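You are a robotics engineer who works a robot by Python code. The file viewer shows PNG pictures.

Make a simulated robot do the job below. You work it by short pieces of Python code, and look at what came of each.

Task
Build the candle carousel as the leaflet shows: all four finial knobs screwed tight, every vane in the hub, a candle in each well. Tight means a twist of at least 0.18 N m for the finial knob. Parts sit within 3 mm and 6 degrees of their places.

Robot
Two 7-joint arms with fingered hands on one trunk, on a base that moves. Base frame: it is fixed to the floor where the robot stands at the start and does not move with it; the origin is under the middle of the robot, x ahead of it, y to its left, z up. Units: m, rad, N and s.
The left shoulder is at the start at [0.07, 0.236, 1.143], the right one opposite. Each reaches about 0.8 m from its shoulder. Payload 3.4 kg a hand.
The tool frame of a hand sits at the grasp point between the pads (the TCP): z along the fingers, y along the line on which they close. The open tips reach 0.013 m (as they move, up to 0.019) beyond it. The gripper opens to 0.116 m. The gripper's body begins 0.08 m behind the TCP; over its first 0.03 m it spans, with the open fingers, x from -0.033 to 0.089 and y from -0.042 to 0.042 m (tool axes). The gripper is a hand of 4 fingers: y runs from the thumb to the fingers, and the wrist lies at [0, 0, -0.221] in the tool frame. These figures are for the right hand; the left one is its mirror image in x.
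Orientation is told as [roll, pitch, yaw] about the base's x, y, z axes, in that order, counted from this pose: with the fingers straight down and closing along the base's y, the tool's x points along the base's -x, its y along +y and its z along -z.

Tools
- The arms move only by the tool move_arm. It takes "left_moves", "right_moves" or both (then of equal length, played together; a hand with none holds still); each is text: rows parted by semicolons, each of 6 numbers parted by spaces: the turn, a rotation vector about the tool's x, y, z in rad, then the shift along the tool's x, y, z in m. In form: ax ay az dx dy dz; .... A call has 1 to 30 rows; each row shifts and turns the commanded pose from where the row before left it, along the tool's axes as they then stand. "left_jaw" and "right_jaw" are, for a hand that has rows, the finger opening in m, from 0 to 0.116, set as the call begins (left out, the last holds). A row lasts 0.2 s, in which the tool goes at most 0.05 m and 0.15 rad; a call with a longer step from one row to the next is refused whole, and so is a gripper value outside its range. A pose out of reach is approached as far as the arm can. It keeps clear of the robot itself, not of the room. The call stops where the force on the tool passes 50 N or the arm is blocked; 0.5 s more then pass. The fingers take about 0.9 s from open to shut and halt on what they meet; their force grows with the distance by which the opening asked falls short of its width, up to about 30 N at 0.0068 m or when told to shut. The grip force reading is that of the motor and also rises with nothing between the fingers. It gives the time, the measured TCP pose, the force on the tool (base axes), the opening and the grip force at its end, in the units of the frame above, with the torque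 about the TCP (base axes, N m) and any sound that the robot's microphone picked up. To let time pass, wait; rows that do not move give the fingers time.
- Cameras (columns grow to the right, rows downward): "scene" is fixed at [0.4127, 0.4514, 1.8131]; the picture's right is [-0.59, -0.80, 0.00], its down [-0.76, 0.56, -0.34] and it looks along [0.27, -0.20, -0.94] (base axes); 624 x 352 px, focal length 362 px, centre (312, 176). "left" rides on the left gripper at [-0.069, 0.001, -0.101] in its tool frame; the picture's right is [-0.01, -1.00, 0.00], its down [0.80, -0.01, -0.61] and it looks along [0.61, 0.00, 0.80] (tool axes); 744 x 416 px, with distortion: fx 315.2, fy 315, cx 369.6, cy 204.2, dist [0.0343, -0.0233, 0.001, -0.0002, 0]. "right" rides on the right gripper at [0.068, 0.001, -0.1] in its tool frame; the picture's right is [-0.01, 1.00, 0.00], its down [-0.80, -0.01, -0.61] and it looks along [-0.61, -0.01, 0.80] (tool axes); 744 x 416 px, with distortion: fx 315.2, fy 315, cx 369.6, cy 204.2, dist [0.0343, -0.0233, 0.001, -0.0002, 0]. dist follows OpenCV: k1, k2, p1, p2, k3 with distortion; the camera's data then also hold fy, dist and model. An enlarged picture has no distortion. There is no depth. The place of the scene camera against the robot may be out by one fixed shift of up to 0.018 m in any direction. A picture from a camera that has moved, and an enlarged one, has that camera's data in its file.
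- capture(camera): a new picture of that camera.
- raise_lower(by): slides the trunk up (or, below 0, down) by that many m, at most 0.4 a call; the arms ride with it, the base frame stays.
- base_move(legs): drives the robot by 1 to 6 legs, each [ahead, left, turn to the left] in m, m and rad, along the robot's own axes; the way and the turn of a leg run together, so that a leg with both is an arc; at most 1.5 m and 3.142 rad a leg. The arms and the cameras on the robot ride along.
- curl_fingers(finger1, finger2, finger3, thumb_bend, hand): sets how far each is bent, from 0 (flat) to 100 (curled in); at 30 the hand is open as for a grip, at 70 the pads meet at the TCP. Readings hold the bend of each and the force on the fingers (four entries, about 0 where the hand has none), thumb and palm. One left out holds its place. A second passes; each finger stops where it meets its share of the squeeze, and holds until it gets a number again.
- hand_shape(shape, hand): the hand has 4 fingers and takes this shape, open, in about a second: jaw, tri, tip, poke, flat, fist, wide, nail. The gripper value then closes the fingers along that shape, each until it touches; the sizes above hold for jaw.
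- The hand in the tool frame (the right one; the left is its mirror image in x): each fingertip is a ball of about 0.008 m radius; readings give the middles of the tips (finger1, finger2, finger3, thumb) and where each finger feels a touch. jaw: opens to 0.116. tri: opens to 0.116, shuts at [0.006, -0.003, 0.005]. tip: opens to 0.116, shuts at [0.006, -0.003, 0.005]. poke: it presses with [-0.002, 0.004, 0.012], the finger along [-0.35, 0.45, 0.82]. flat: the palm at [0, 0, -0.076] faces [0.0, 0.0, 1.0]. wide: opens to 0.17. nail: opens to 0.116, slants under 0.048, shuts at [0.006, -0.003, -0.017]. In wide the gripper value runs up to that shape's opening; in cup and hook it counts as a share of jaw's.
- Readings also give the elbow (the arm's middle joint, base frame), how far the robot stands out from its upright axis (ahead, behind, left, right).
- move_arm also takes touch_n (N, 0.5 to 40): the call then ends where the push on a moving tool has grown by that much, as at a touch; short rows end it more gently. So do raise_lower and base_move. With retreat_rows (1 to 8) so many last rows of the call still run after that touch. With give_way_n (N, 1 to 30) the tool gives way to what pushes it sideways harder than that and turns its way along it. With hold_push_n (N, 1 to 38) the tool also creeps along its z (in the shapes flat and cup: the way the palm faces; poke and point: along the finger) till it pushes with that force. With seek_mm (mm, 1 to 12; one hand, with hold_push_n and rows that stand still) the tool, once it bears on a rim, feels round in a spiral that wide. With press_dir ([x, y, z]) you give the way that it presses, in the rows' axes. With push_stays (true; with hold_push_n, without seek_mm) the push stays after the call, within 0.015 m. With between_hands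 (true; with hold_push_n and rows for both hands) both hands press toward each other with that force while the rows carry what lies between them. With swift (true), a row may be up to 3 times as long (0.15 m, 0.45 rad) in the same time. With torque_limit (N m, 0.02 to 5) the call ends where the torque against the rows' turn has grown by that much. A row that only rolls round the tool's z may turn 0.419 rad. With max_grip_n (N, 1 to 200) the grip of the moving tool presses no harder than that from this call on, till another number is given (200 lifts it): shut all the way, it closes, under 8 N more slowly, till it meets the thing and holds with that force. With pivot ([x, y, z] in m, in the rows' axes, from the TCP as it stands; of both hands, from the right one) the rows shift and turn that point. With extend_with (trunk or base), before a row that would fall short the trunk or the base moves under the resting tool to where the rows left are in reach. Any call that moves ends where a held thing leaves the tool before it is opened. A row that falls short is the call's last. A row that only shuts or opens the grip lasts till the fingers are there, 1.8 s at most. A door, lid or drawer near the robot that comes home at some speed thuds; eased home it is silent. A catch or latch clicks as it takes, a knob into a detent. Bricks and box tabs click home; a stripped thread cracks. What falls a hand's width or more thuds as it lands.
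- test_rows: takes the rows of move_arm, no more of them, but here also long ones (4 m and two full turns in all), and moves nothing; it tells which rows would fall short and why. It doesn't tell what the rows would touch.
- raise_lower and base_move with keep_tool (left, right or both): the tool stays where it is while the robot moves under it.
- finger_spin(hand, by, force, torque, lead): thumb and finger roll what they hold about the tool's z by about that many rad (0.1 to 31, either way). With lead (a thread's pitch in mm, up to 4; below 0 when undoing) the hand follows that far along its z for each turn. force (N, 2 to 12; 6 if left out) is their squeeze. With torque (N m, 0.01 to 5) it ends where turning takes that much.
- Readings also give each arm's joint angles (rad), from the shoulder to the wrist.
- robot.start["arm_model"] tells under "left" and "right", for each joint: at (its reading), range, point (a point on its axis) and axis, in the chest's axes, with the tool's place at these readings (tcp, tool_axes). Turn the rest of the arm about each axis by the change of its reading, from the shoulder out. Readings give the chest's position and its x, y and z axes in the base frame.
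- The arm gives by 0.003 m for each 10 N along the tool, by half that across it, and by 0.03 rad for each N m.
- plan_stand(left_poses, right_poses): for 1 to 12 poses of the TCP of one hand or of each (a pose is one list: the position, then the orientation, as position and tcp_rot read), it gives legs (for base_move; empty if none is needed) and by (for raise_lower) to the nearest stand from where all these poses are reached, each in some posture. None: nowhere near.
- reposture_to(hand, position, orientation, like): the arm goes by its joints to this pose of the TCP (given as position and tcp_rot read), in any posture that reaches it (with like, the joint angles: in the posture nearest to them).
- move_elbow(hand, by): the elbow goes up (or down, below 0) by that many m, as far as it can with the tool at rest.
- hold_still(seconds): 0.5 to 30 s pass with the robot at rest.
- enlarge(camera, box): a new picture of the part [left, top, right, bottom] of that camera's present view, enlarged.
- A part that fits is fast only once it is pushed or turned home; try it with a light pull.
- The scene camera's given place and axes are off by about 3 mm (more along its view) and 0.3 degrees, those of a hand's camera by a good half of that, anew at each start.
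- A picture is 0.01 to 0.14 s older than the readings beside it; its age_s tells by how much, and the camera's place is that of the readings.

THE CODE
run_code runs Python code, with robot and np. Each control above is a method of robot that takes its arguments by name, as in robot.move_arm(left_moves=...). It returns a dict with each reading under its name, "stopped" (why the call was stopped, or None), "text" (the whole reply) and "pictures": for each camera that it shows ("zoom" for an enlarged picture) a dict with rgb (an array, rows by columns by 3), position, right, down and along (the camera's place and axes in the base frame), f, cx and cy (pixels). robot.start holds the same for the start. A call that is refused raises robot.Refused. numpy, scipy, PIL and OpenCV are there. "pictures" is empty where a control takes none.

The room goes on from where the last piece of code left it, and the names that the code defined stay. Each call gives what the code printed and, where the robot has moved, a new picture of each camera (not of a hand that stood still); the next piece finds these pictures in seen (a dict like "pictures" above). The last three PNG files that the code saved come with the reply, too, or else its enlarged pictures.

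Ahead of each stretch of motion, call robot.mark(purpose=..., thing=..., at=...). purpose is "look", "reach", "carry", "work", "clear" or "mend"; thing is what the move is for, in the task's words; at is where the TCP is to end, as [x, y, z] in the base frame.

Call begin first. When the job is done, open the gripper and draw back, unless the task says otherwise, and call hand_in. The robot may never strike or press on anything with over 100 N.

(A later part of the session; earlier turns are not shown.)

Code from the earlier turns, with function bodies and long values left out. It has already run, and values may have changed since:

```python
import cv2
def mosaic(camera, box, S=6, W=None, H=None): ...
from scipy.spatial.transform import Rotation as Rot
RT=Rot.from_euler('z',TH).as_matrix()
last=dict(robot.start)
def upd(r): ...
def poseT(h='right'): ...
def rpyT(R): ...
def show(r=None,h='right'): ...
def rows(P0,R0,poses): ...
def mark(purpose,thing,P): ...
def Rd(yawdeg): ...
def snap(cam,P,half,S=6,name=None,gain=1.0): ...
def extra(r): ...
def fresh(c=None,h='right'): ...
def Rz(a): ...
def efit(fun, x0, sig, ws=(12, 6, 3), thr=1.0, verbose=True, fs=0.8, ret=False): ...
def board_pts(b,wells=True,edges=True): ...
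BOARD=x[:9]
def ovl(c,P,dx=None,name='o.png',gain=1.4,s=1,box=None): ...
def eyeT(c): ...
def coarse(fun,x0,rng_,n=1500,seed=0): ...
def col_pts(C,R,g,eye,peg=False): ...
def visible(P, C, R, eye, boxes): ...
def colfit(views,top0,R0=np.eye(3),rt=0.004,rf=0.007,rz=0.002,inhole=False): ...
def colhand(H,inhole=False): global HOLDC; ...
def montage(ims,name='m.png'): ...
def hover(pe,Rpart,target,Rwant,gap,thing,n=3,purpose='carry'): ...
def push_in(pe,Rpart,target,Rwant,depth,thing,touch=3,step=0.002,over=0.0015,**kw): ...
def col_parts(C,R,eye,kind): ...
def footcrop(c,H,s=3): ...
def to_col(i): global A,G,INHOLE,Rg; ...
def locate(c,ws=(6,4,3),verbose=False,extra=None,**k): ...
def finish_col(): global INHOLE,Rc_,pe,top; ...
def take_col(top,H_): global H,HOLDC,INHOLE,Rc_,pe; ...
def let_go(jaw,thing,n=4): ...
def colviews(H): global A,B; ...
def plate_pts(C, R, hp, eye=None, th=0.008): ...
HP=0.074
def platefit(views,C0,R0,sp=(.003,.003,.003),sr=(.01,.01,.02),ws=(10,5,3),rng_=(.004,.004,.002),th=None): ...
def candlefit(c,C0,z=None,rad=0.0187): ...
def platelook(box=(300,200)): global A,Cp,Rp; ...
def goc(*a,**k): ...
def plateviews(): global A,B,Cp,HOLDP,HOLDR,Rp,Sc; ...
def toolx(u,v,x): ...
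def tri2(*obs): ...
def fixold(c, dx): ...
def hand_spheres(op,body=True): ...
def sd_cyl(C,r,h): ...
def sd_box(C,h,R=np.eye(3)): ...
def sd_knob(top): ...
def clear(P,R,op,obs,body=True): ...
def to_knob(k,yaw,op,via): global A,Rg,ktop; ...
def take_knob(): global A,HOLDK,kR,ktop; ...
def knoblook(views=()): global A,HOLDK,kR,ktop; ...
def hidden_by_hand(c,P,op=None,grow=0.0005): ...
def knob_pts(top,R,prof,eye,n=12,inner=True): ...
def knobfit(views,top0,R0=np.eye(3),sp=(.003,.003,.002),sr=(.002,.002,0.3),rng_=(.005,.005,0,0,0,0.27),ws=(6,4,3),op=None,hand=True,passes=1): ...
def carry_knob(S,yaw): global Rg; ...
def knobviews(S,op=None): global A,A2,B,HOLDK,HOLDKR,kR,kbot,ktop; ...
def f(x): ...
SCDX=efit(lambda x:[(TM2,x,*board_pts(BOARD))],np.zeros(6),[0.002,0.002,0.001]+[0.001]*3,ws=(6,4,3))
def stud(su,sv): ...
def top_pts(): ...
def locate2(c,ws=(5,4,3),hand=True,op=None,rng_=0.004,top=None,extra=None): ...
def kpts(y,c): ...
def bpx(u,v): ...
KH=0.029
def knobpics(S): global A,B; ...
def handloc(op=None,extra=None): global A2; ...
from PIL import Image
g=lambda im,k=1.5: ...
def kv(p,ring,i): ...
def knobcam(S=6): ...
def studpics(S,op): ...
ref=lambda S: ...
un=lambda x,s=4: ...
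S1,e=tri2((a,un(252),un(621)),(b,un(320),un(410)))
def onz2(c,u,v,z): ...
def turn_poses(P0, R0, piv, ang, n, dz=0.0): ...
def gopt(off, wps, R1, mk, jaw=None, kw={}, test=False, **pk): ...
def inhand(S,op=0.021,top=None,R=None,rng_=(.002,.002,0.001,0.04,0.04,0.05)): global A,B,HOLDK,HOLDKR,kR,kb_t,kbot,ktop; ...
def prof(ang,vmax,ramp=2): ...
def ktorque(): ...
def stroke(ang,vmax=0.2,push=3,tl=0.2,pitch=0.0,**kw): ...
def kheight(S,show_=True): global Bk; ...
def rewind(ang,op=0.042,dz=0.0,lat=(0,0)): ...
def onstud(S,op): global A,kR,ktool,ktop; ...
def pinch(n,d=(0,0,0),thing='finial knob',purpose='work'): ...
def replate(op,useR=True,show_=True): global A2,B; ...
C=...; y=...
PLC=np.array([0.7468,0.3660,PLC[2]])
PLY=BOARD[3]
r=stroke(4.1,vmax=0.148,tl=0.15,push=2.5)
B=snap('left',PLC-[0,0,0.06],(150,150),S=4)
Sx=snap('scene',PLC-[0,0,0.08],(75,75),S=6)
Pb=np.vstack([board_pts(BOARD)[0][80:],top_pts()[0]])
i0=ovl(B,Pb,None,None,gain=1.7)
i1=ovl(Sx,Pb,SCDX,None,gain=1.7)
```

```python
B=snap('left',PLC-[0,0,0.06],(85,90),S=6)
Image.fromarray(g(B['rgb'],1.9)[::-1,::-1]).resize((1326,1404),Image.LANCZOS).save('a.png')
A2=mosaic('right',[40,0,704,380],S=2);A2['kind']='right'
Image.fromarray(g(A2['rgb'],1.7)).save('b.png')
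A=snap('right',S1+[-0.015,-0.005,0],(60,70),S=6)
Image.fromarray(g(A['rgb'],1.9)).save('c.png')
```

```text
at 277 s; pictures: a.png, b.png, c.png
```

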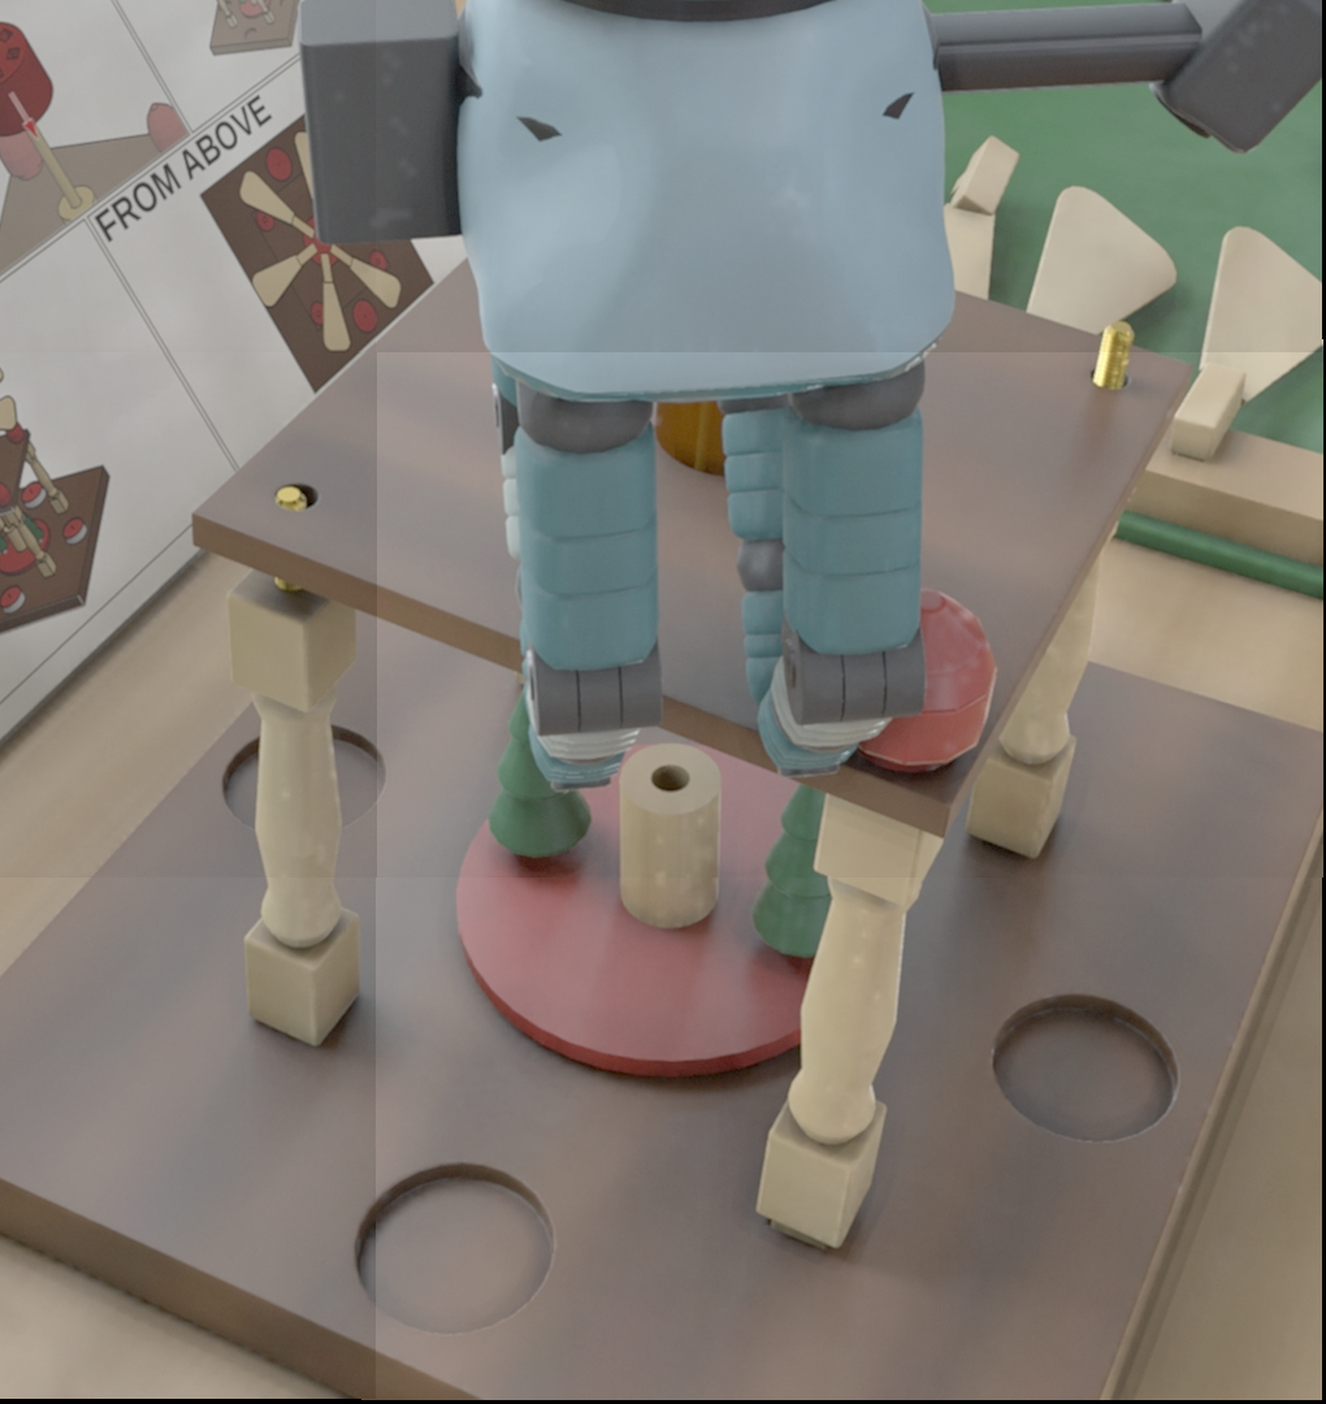

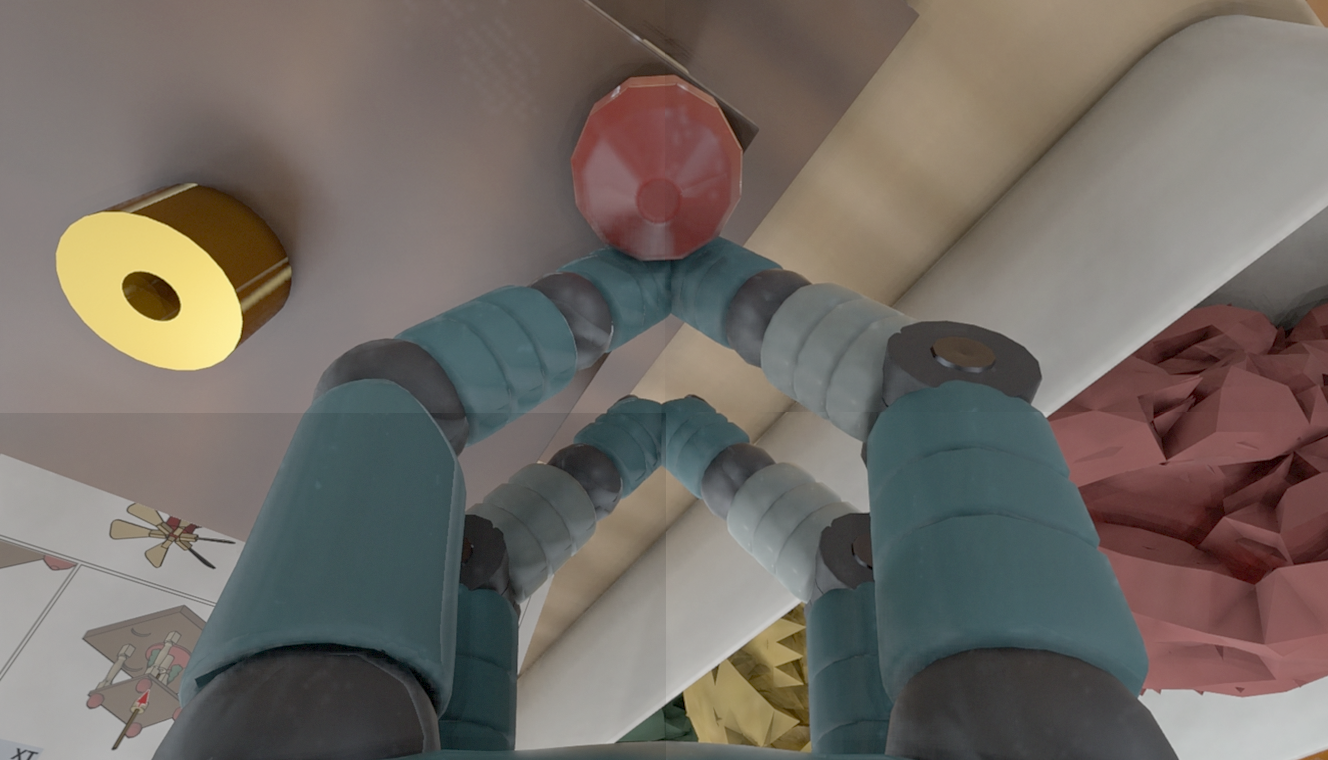

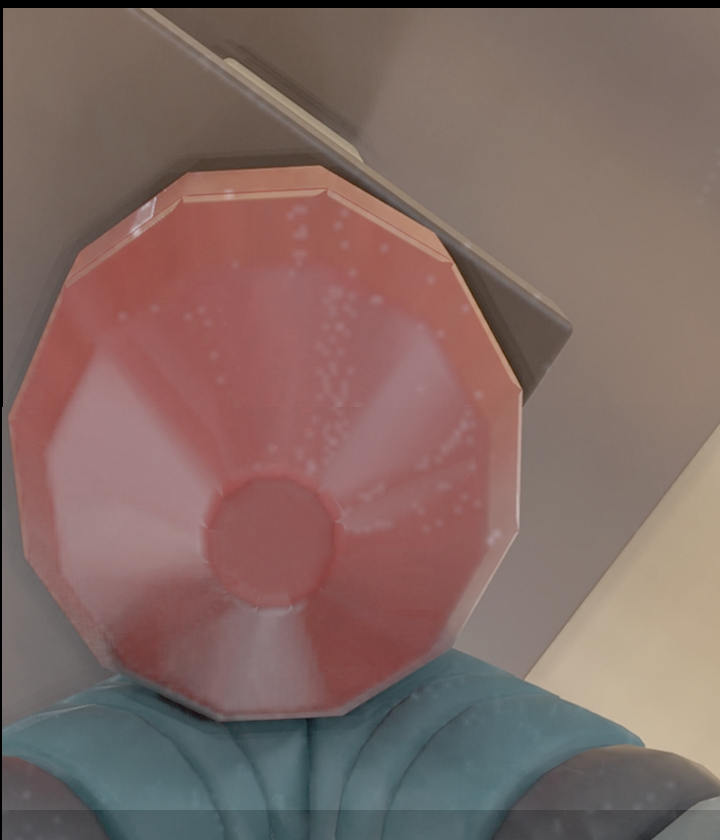

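```python
P0,R0=poseT();mark('mend','top plate',P0+R0@[-0.02,0,-0.002])
a=prof(0.020,0.0025)
r=upd(robot.move_arm(right_moves='; '.join('0 0 0 %.5f 0 %.5f'%(-x,-x*0.1) for x in a)));show();extra(r)
B=snap('left',PLC-[0,0,0.06],(85,90),S=6)
Image.fromarray(g(B['rgb'],1.9)[::-1,::-1]).save('a.png')
```

```text
right uvz [0.7216 0.4502 0.9505] rpy [ 0.2  0.1 34.4] w 0.0001 gf 18.5 F [0.8 0.1 0.9] M [0.01, -0.01, 0.01] ff [0.1, 0.0, 0.0, 0.0, 0.0, 0.1] q [ 1.59 -0.21 -1.64  1.28 -1.53  1.51  2.46] zc 1.1858 t 279.1 stop None
at 279 s; pictures: scene, right, a.png
```

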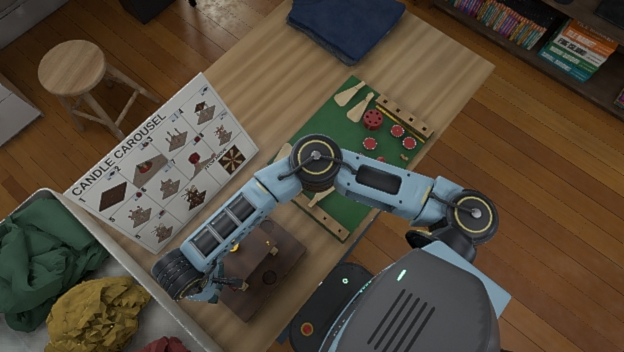

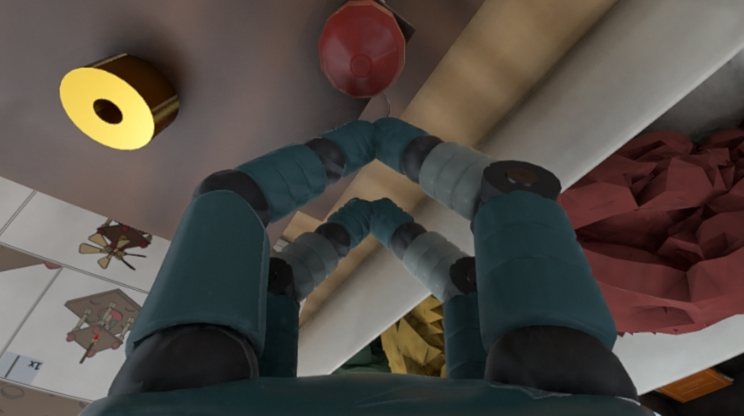

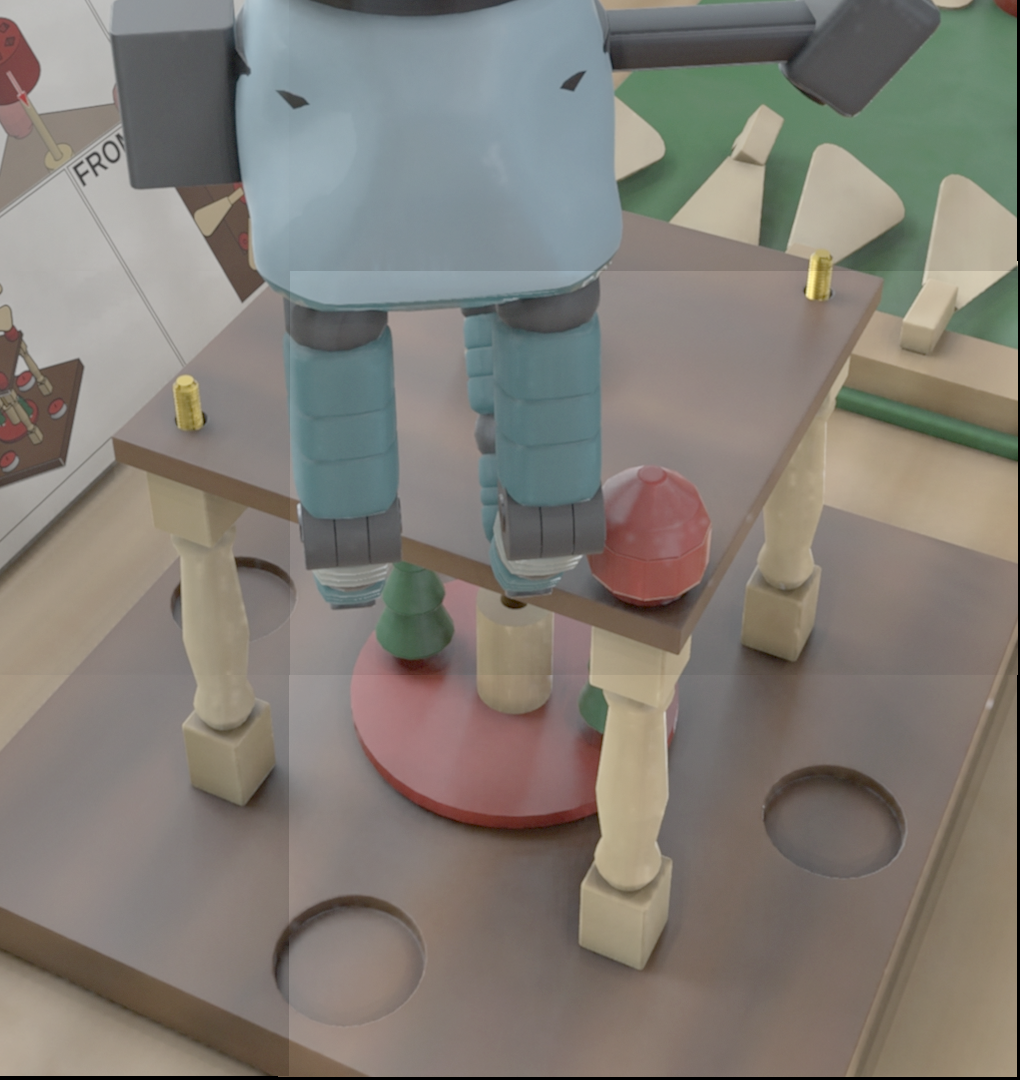

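```python
def reboard(op,useL=True,rng_=0.006):
    global BOARD,PLC,PLY,B,Sx
    B=snap('left',PLC-[0,0,0.06],(150,150),S=4)
    Sx=snap('scene',PLC-[0,0,0.08],(75,75),S=6);Sx['dx']=SCDX.copy()
    base=[];C0=np.array(BOARD[:3])
    for c in(B,Sx):
        P,T=board_pts(BOARD);P,T=P[80:],T[80:];e=eyeT(c);k=(PLC[2]-P[:,2])/(e[2]-P[:,2]);X=P+(e-P)*k[:,None];m=(abs(X[:,:2]-PLC[:2])>HP+0.005).any(1)
        m&=~hidden_by_hand(c,P,op,0.002);base.append((c,P[m],T[m]))
    f=lambda x:[(c,(x[3:9] if c is B else SCDX),C0+np.r_[x[:2],0]+(P-C0)@Rz(x[2]).T,T@Rz(x[2]).T) for c,P,T in base]
    x=coarse(f,np.zeros(9),(rng_,rng_,0.03,0,0,0,0,0,0),n=2500);x=efit(f,x,[.005,.005,.03]+[.001]*3+[.0015]*3,ws=(6,4,3,2))
    print('board moved',x[:2].round(4),np.degrees(x[2]).round(2),'left dx',x[3:])
    BOARD=np.array(BOARD,float);BOARD[:2]+=x[:2];BOARD[3]+=x[2];PLC=np.r_[BOARD[:2],PLC[2]];PLY=BOARD[3];B['dx']=x[3:9]
    P,T=top_pts();m=~hidden_by_hand(B,P,op,0.002);P,T=P[m],T[m]
    f2=lambda x:[(B,B['dx'],PLC+np.r_[x[:2],0]+(P-PLC)@Rz(x[2]).T,T@Rz(x[2]).T)]
    y=coarse(f2,np.zeros(3),(.003,.003,.02),n=800);y=efit(f2,y,[.003,.003,.02],ws=(4,3,2));print('plate vs board',y[:2].round(4),np.degrees(y[2]).round(2))
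    o=f(x);i0=ovl(B,np.vstack([o[0][2],f2(y)[0][2]]),B['dx'],None,gain=1.7)[::-1,::-1];i1=ovl(Sx,o[1][2],SCDX,None,gain=1.7)
    PLC=PLC+np.r_[y[:2],0];PLY+=y[2];montage([cv2.resize(i0,(900,900),interpolation=cv2.INTER_AREA),i1]);print(BOARD,PLC)
A['dx']=None
reboard(None)
```

```text
efit n 221 inl 143 med 0.64
board moved [-0.0028 -0.0033] 1.09 left dx [-0.0004 -0.0005 -0.0008 -0.0007  0.0008 -0.0006]
efit n 59 inl 47 med 0.24
plate vs board [-0.0007 -0.0009] 0.07
[0.7438 0.3624 0.8024 0.016  0.0601 0.0062 0.0981 0.0195 0.125 ] [0.7431 0.3614 0.9301]
at 279 s; pictures: m.png
```

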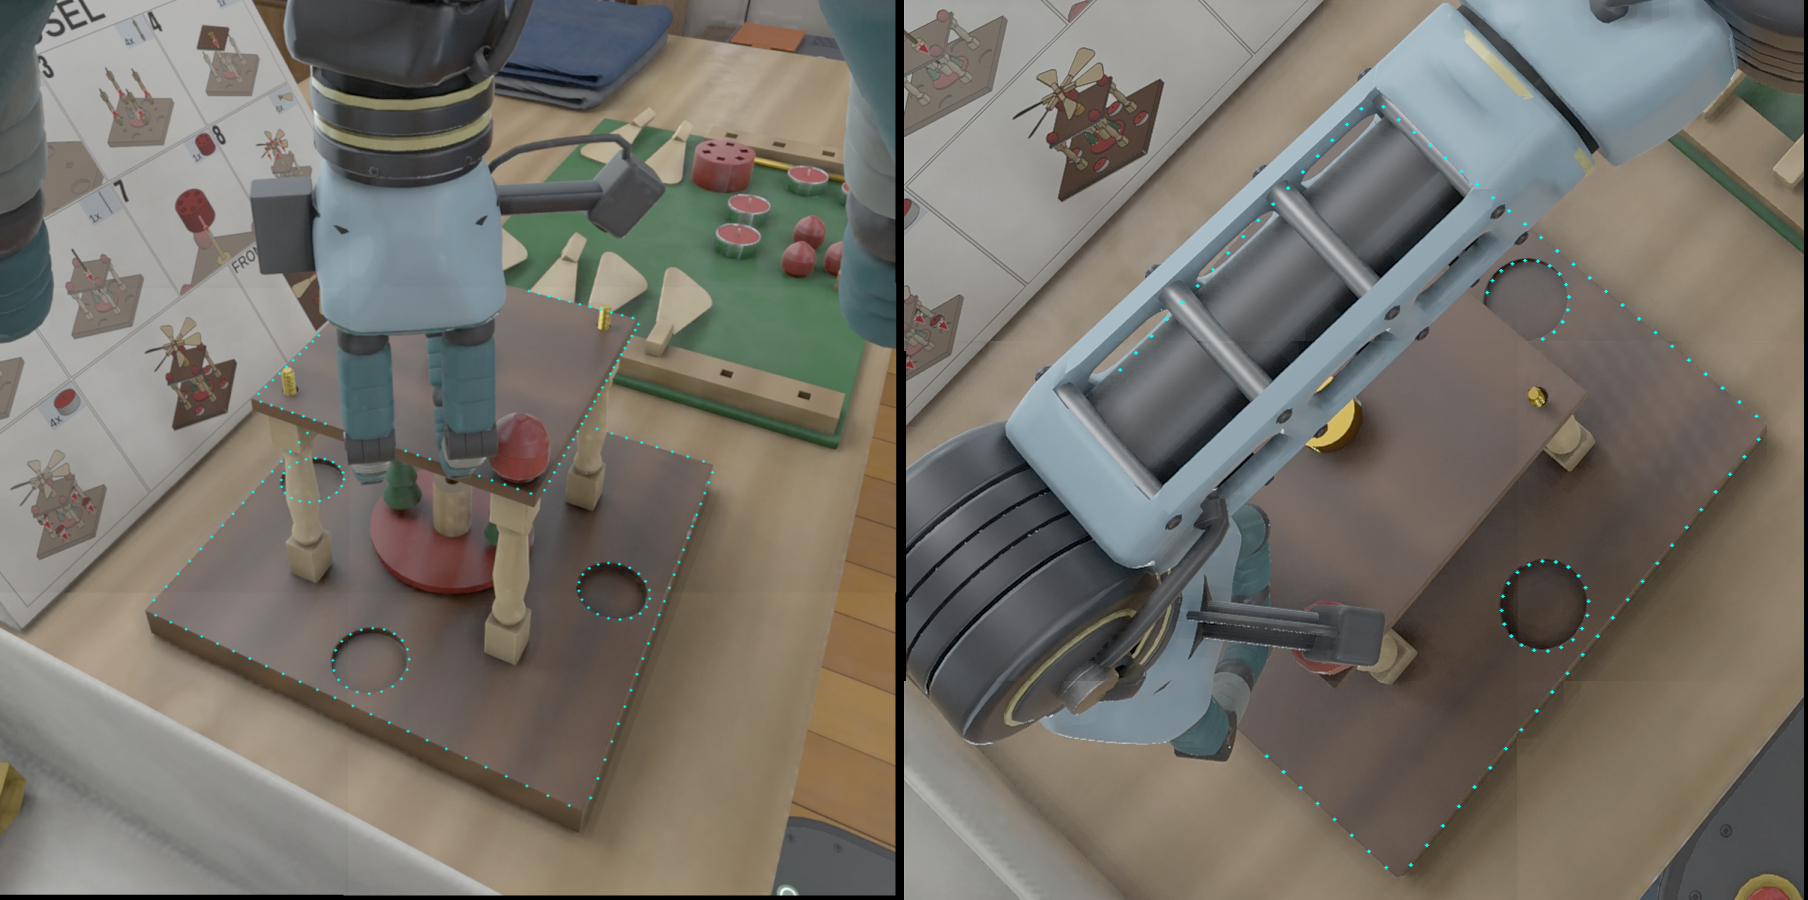

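```python
S1=stud(-1,1)
A=snap('right',S1+[0,0,0.005],(62,62),S=6);fresh(A);Pt,Rt_=handloc()
ktop,kR,o=knobfit([A],np.r_[S1[:2],PLC[2]+KH],np.eye(3),sp=(.002,.002,.002),rng_=(.002,.002,.002,0,0,0.27),op=None)
ktool=Rt_.T@(ktop-Pt);print(ktool,'gap',ktop[2]-KH-PLC[2],A['dx'])
KT=np.array([0.0195,0.001,-0.0128])
def around(ktool,Rend,op,mk,wait=2,n=12,kend=None):
    P0,R0=poseT();K=P0+R0@ktool;rv=Rot.from_matrix(Rend@R0.T).as_rotvec();ps=[(P0,R0)]*wait;kend=KT if kend is None else kend
    for f in np.cumsum(prof(1,1/(n-2))):
        R=Rot.from_rotvec(rv*f).as_matrix()@R0;ps.append((K-R@(ktool+(kend-ktool)*f),R))
    mark(mk[0],mk[1],ps[-1][0]);r=upd(robot.move_arm(right_moves=rows(P0,R0,ps),right_jaw=op));show();extra(r);return r
r=around(ktool,Rd(110),0.040,('mend','finial knob'),wait=1,n=12)
i0=onstud(S1,0.040);montage([i0])
```

```text
efit n 68 inl 59 med 0.22
efit n 85 inl 68 med 0.25
knob top [0.6815 0.4217 0.959 ] axis [0.0023 0.0004 1.    ] yaw -9.0 sd [0.     0.     0.0001 0.0015 0.0014]
[ 0.0473 -0.0018 -0.0088] gap -0.00013384900957758017 [-0.0036  0.0004 -0.0006 -0.0013 -0.0012 -0.0001]
right uvz [0.677  0.4397 0.946 ] rpy [  0.1  -0.2 109.6] w 0.0397 gf 0.0 F [-0.4 -0.   0.2] M [-0.03, 0.0, 0.0] ff [0.0, 0.0, 0.0, 0.1, 0.1, 0.1] q [ 1.59 -0.16 -1.64  1.49 -1.55  1.5   1.3 ] zc 1.1858 t 282.8 stop None
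efit n 32 inl 23 med 0.36
efit n 90 inl 57 med 0.52
knob top [0.6821 0.4206 0.9612] axis [0.0001 0.0015 1.    ] yaw -8.8 sd [0.     0.     0.0001 0.0016 0.0016]
knob top in tool [ 0.02    0.0007 -0.0126] gap 0.0020370660870409063 flats vs hand -13.5 [[0.0188, 0.0284, 0.005], [-0.0187, 0.028, 0.0051], [-0.0201, -0.0283, 0.0052], [0.0184, -0.0282, 0.0051]]
at 283 s; pictures: scene, right, m.png
```

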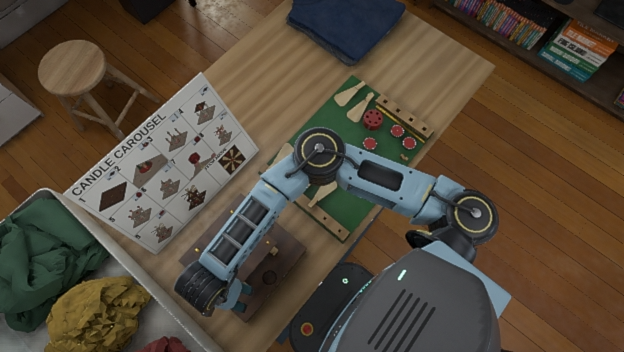

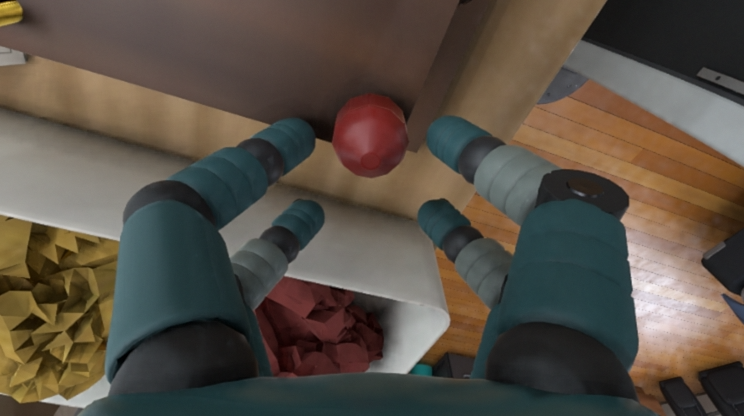

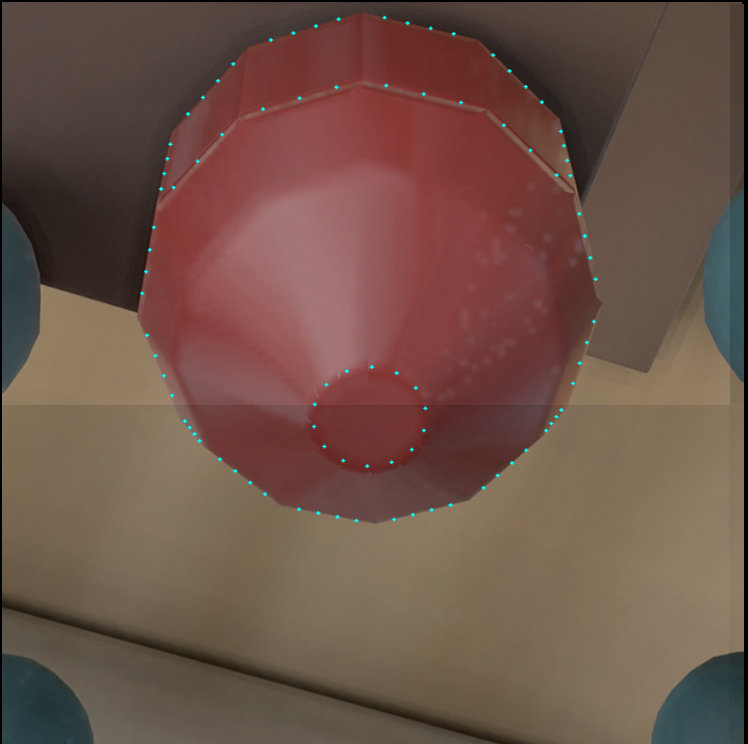

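```python
r=around(ktool,Rd(128),0.033,('mend','finial knob'),wait=0,n=4,kend=np.array([0.0194,0.001,-0.0132]))
r=pinch(28,purpose='mend')
def tread(n=2):
    v=[ktorque()];Fs=[RT.T@np.array(last['right_wrist_force'])]
    for i in range(n):
        upd(robot.hold_still(seconds=0.5));v.append(ktorque());Fs.append(RT.T@np.array(last['right_mean force']))
    print('T',np.round(v,3),'F',np.mean(Fs[1:],0).round(2) if n else Fs[0],'ff',last['right_finger forces'],'tips',last['right_fingertips'][0],last['right_fingertips'][3],'touch',last.get('right_touch'))
def klook():
    global A,ktop,kR,ktool
    A=knobcam();A['dx']=None;P0,R0=poseT()
    ktop,kR,o=knobfit([A],P0+R0@ktool,kR,sp=(.002,.002,.001),sr=(.02,.02,.3),rng_=(.002,.002,.001,0,0,0.2),op=0.021)
    ktool=R0.T@(ktop-P0);ky=np.degrees(np.arctan2(kR[1,0],kR[0,0]));print('knob in tool',ktool,'knob yaw',round(ky,1),'hand yaw',rpyT(R0)[2].round(1),'flats vs hand',round((ky-rpyT(R0)[2])%30-15,1))
    return ovl(A,o[0][2][::2],None,None)
tread(1);i0=klook();montage([i0])
```

```text
right uvz [0.6734 0.4372 0.9451] rpy [ -0.    0.3 128.1] w 0.0311 gf 0.1 F [-1.3  1.2  0.6] M [-0.01, 0.03, -0.04] ff [0.0, 0.1, 0.0, 0.0, 0.1, 0.0] q [ 1.59 -0.15 -1.64  1.52 -1.55  1.5   1.  ] zc 1.1858 t 284.0 stop None
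right uvz [0.6731 0.4358 0.9451] rpy [  0.    0.2 128. ] w 0.0148 gf 24.7 F [-0.1 -0.2  1. ] M [0.0, 0.05, -0.03] ff [21.8, 0.1, 0.1, 0.0, 22.2, 0.0] q [ 1.59 -0.15 -1.64  1.52 -1.55  1.5   1.  ] zc 1.1858 t 285.8 stop None
  >> right_mean force: [0.42, 0.48, -0.01]
  >> right_touch: [[0.0189, 0.0141, 0.0037], -, -, [0.0182, -0.012, 0.0025]]
[[0.0187, 0.0177, 0.0045], [-0.019, 0.0053, 0.0048], [-0.0182, -0.0036, 0.0032], [0.02, -0.0159, 0.0035]]
T [-0.026 -0.047] F [0.07 0.37 0.37] ff [24.8, 0.1, 0.0, 0.0, 25.1, 0.0] tips [0.0187, 0.0177, 0.0045] [0.02, -0.0159, 0.0035] touch [[0.0194, 0.0138, 0.004], None, None, [0.018, -0.012, 0.0024]]
efit n 83 inl 62 med 0.39
knob top [0.6827 0.4222 0.96  ] axis [-0.012   0.0002  0.9999] yaw -6.3 sd [0.     0.     0.0001 0.0029 0.003 ]
knob in tool [ 0.0198  0.0021 -0.0136] knob yaw -6.3 hand yaw 128.1 flats vs hand 0.6
at 287 s; pictures: scene, right, m.png
```

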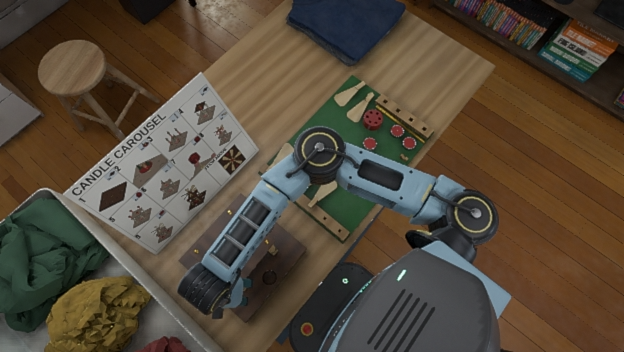

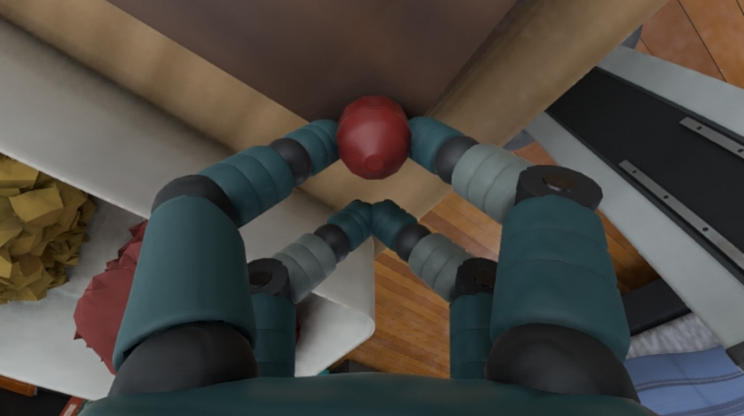

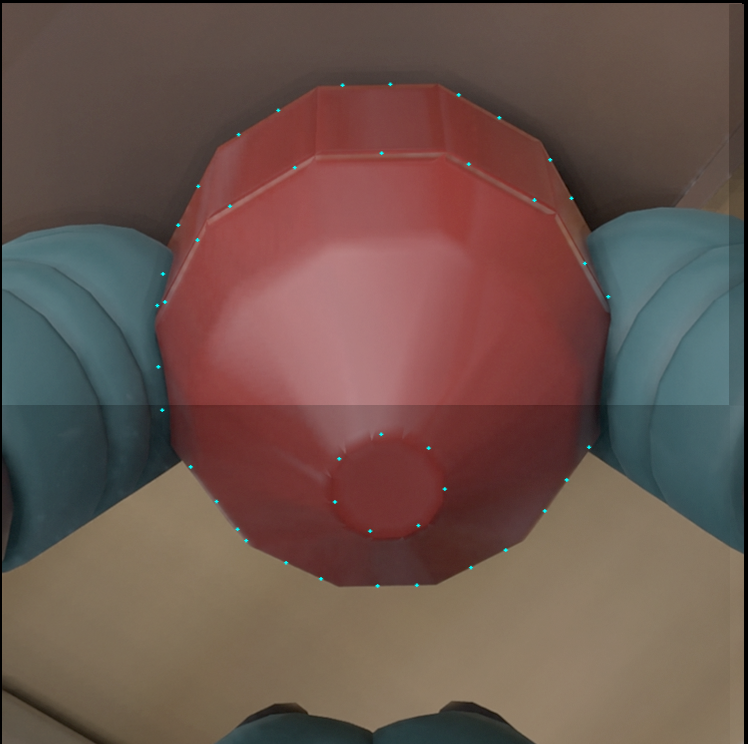

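```python
PIV=np.array([0.0195,0.0012,0.005])
def nudge(ang,push=4,n=2):
    P0,R0=poseT();piv=P0+R0@PIV;mark('work','finial knob',piv+Rz(-ang)@(P0-piv))
    kw=dict(hold_push_n=push) if push else {}
    r=upd(robot.move_arm(right_moves='; '.join(['0 0 %.4f 0 0 0'%(ang/n)]*n),pivot=[float(x) for x in PIV],**kw));extra(r);return r
ims=[]
for i in range(2):
    nudge(0.09);tread(1);ims.append(klook())
    if ktorque()>0.2 or abs(ktool[0]-0.0198)>0.0012: break
montage(ims)
```

```text
>> right_touch: [[0.0203, 0.0141, 0.0039], -, -, [0.0169, -0.0124, 0.0027]]
T [0.026 0.035] F [ 0.44 -0.04  2.97] ff [26.4, 0.0, 0.1, 0.1, 26.7, 0.0] tips [0.0187, 0.0177, 0.0045] [0.0184, -0.0164, 0.0031] touch [[0.019, 0.0143, 0.004], None, None, [0.0166, -0.0117, 0.0031]]
efit n 85 inl 67 med 0.39
knob top [0.6845 0.4212 0.9577] axis [-0.0068  0.0019  1.    ] yaw -8.3 sd [0.     0.     0.0001 0.0026 0.0025]
knob in tool [ 0.0197  0.002  -0.0141] knob yaw -8.3 hand yaw 123.2 flats vs hand 3.5
  >> right_touch: [[0.0194, 0.0123, 0.0045], -, -, [0.0181, -0.0122, 0.0033]]
T [0.128 0.064] F [0.15 2.46 2.21] ff [25.9, 0.0, 0.1, 0.0, 27.2, 0.0] tips [0.0187, 0.0177, 0.0045] [0.0184, -0.0164, 0.0031] touch [[0.0184, 0.0137, 0.0041], None, None, [0.0181, -0.0116, 0.0037]]
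efit n 84 inl 64 med 0.49
knob top [0.685  0.4214 0.9593] axis [-0.0088  0.0073  0.9999] yaw -11.4 sd [0.     0.     0.0001 0.0028 0.0028]
knob in tool [ 0.0194  0.0018 -0.0142] knob yaw -11.4 hand yaw 117.9 flats vs hand 5.6
at 289 s; pictures: scene, right, m.png
```

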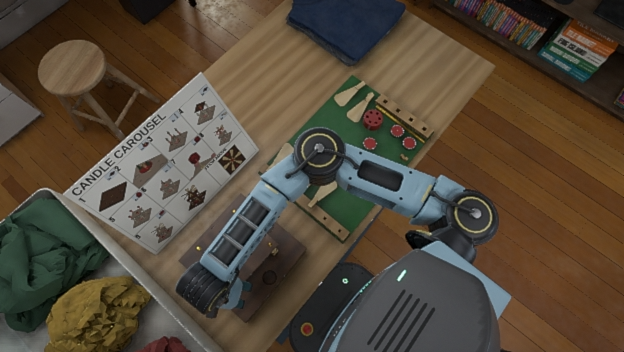

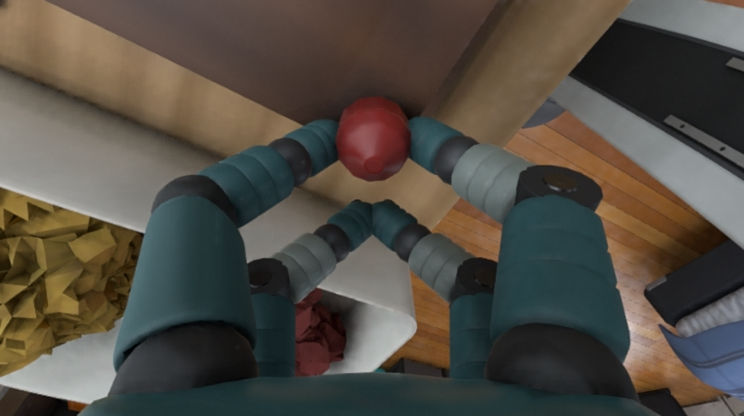

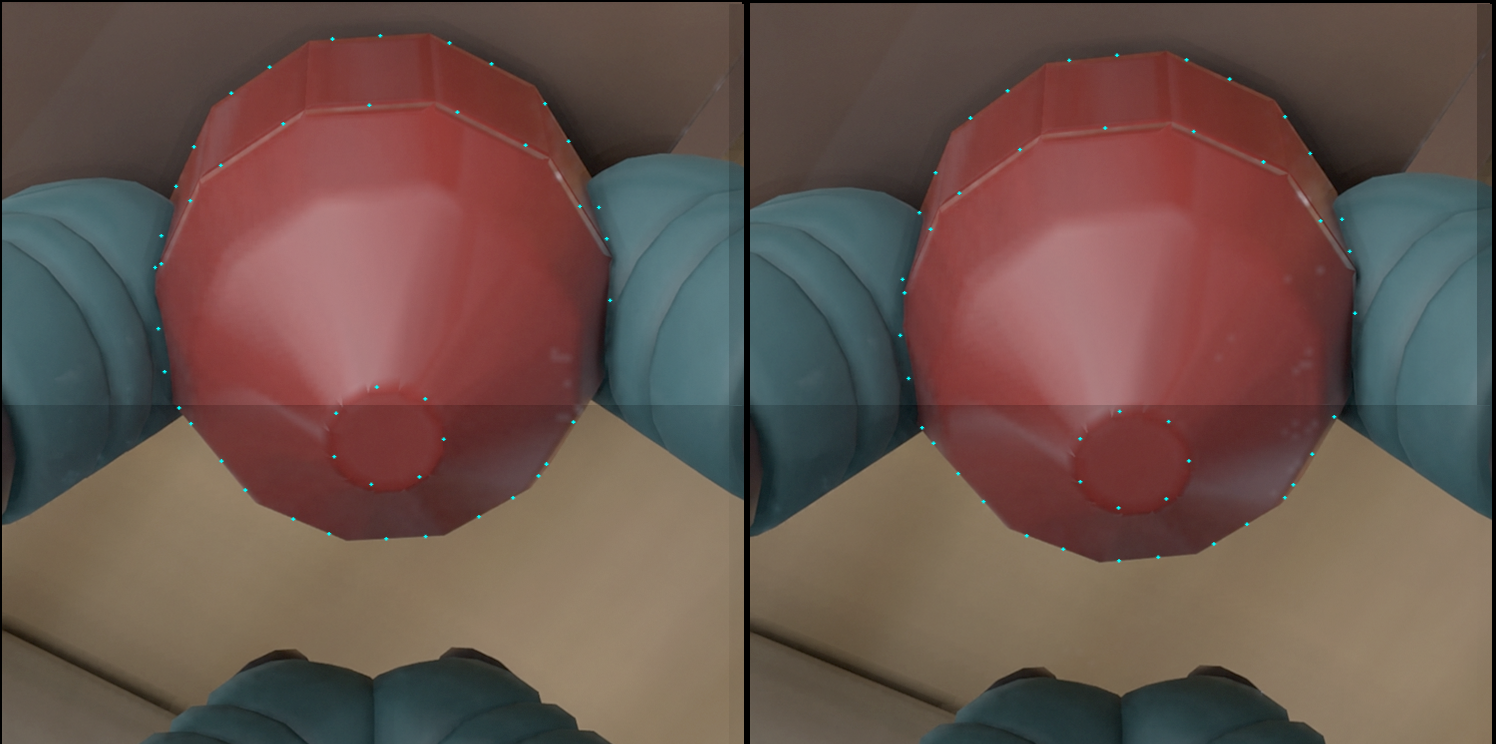

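```python
def nudge(ang,push=4,n=2,ease=0.00025):
    P0,R0=poseT();piv=P0+R0@PIV;mark('work','finial knob',piv+Rz(-ang)@(P0-piv))
    F=R0.T@(RT.T@np.array(last['right_mean force']));d=np.clip(F[:2]*ease,-0.001,0.001)/n
    kw=dict(hold_push_n=push) if push else {}
    r=upd(robot.move_arm(right_moves='; '.join(['0 0 %.4f %.5f %.5f 0'%(ang/n,d[0],d[1])]*n),pivot=[float(x) for x in PIV],**kw));extra(r);return r
ims=[]
for i in range(2):
    nudge(0.09);tread(2);ims.append(klook())
    if ktorque()>0.22 or abs(ktool[0]-0.0196)>0.0012: break
montage(ims)
```

```text
>> right_touch: [[0.0177, 0.0129, 0.0037], -, -, [0.0183, -0.011, 0.0031]]
T [0.166 0.137 0.149] F [-0.16  1.47  1.97] ff [27.2, 0.1, 0.0, 0.0, 27.2, 0.0] tips [0.0187, 0.0177, 0.0045] [0.0195, -0.0162, 0.003] touch [[0.0192, 0.0129, 0.0038], None, None, [0.0185, -0.0129, 0.0025]]
efit n 86 inl 57 med 0.43
knob top [0.6824 0.4229 0.9587] axis [-0.0101  0.0057  0.9999] yaw -14.0 sd [0.     0.     0.0001 0.0027 0.0028]
knob in tool [ 0.0193  0.0018 -0.0145] knob yaw -14.0 hand yaw 113.0 flats vs hand 8.0
  >> right_touch: [[0.0183, 0.0127, 0.004], -, -, [0.019, -0.0113, 0.0032]]
T [0.108 0.106 0.12 ] F [-1.44 -0.36  2.6 ] ff [28.0, 0.0, 0.0, 0.0, 26.5, 0.0] tips [0.0187, 0.0177, 0.0045] [0.0178, -0.0162, 0.0024] touch [[0.0186, 0.0135, 0.0038], None, None, [0.0177, -0.0119, 0.0032]]
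efit n 87 inl 62 med 0.55
knob top [0.6841 0.423  0.9586] axis [-0.0113  0.0076  0.9999] yaw -18.1 sd [0.     0.     0.0001 0.0026 0.0029]
knob in tool [ 0.0192  0.0017 -0.0146] knob yaw -18.1 hand yaw 107.7 flats vs hand 9.1
at 294 s; pictures: scene, right, m.png
```

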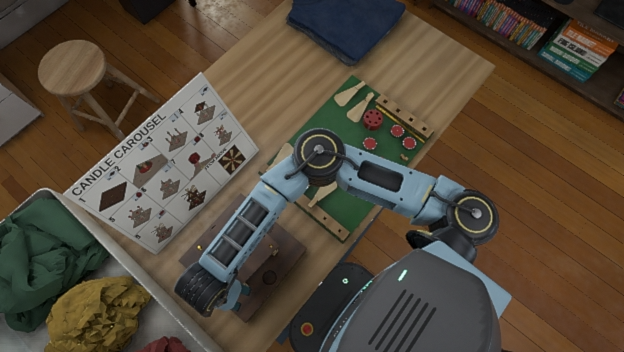

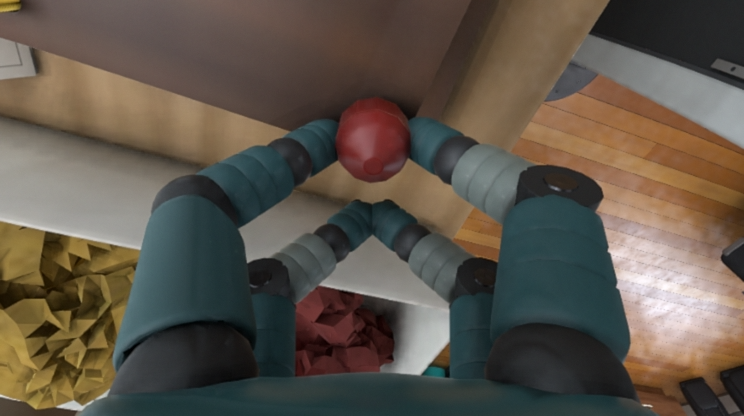

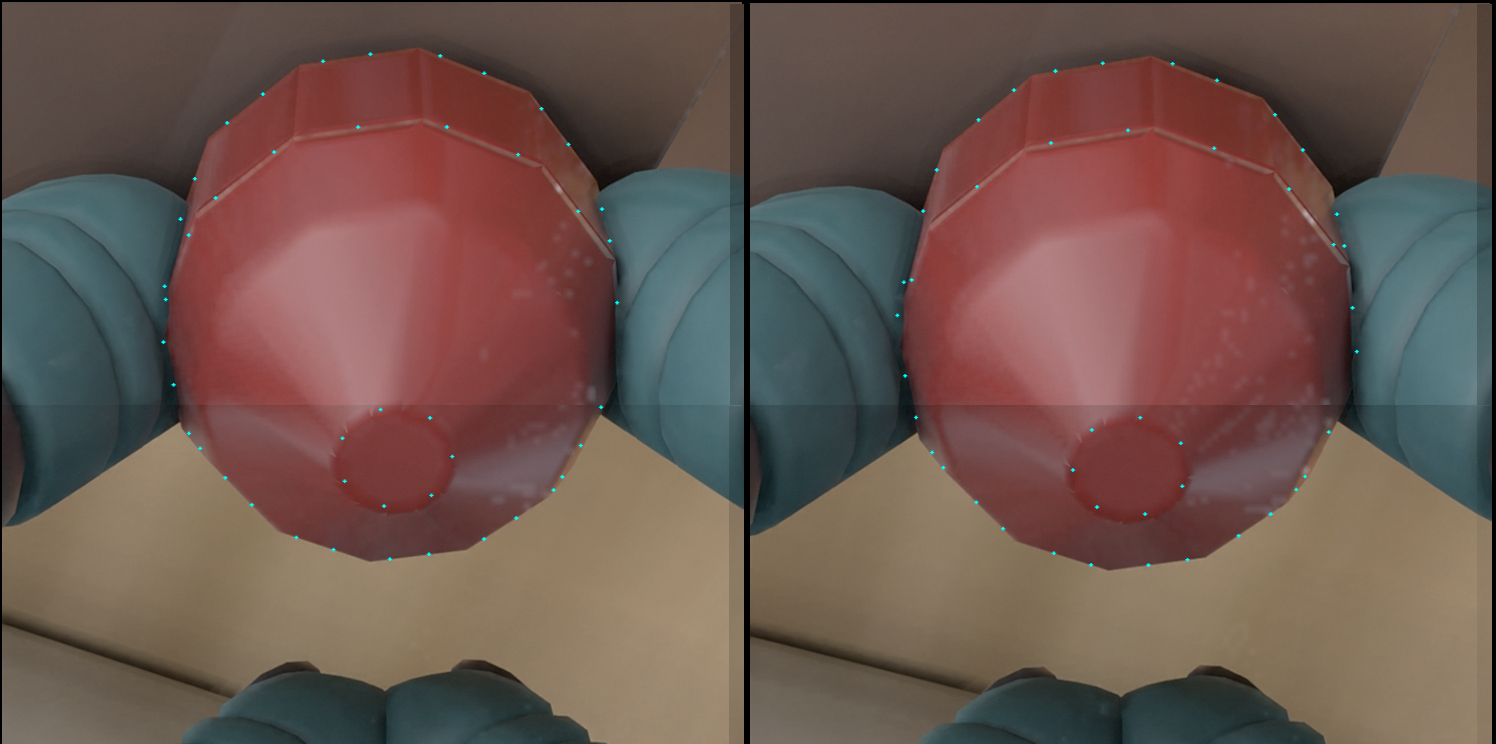

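```python
reboard(0.021,rng_=0.008)
```

```text
efit n 209 inl 162 med 0.43
board moved [ 0.0013 -0.0001] -0.0 left dx [ 0.0004 -0.0006 -0.0008 -0.0006 -0.     -0.0002]
efit n 37 inl 18 med 1.03
plate vs board [0.0016 0.0008] 1.17
[0.7451 0.3623 0.8024 0.016  0.0601 0.0062 0.0981 0.0195 0.125 ] [0.7467 0.3631 0.9301]
at 294 s; pictures: m.png
```

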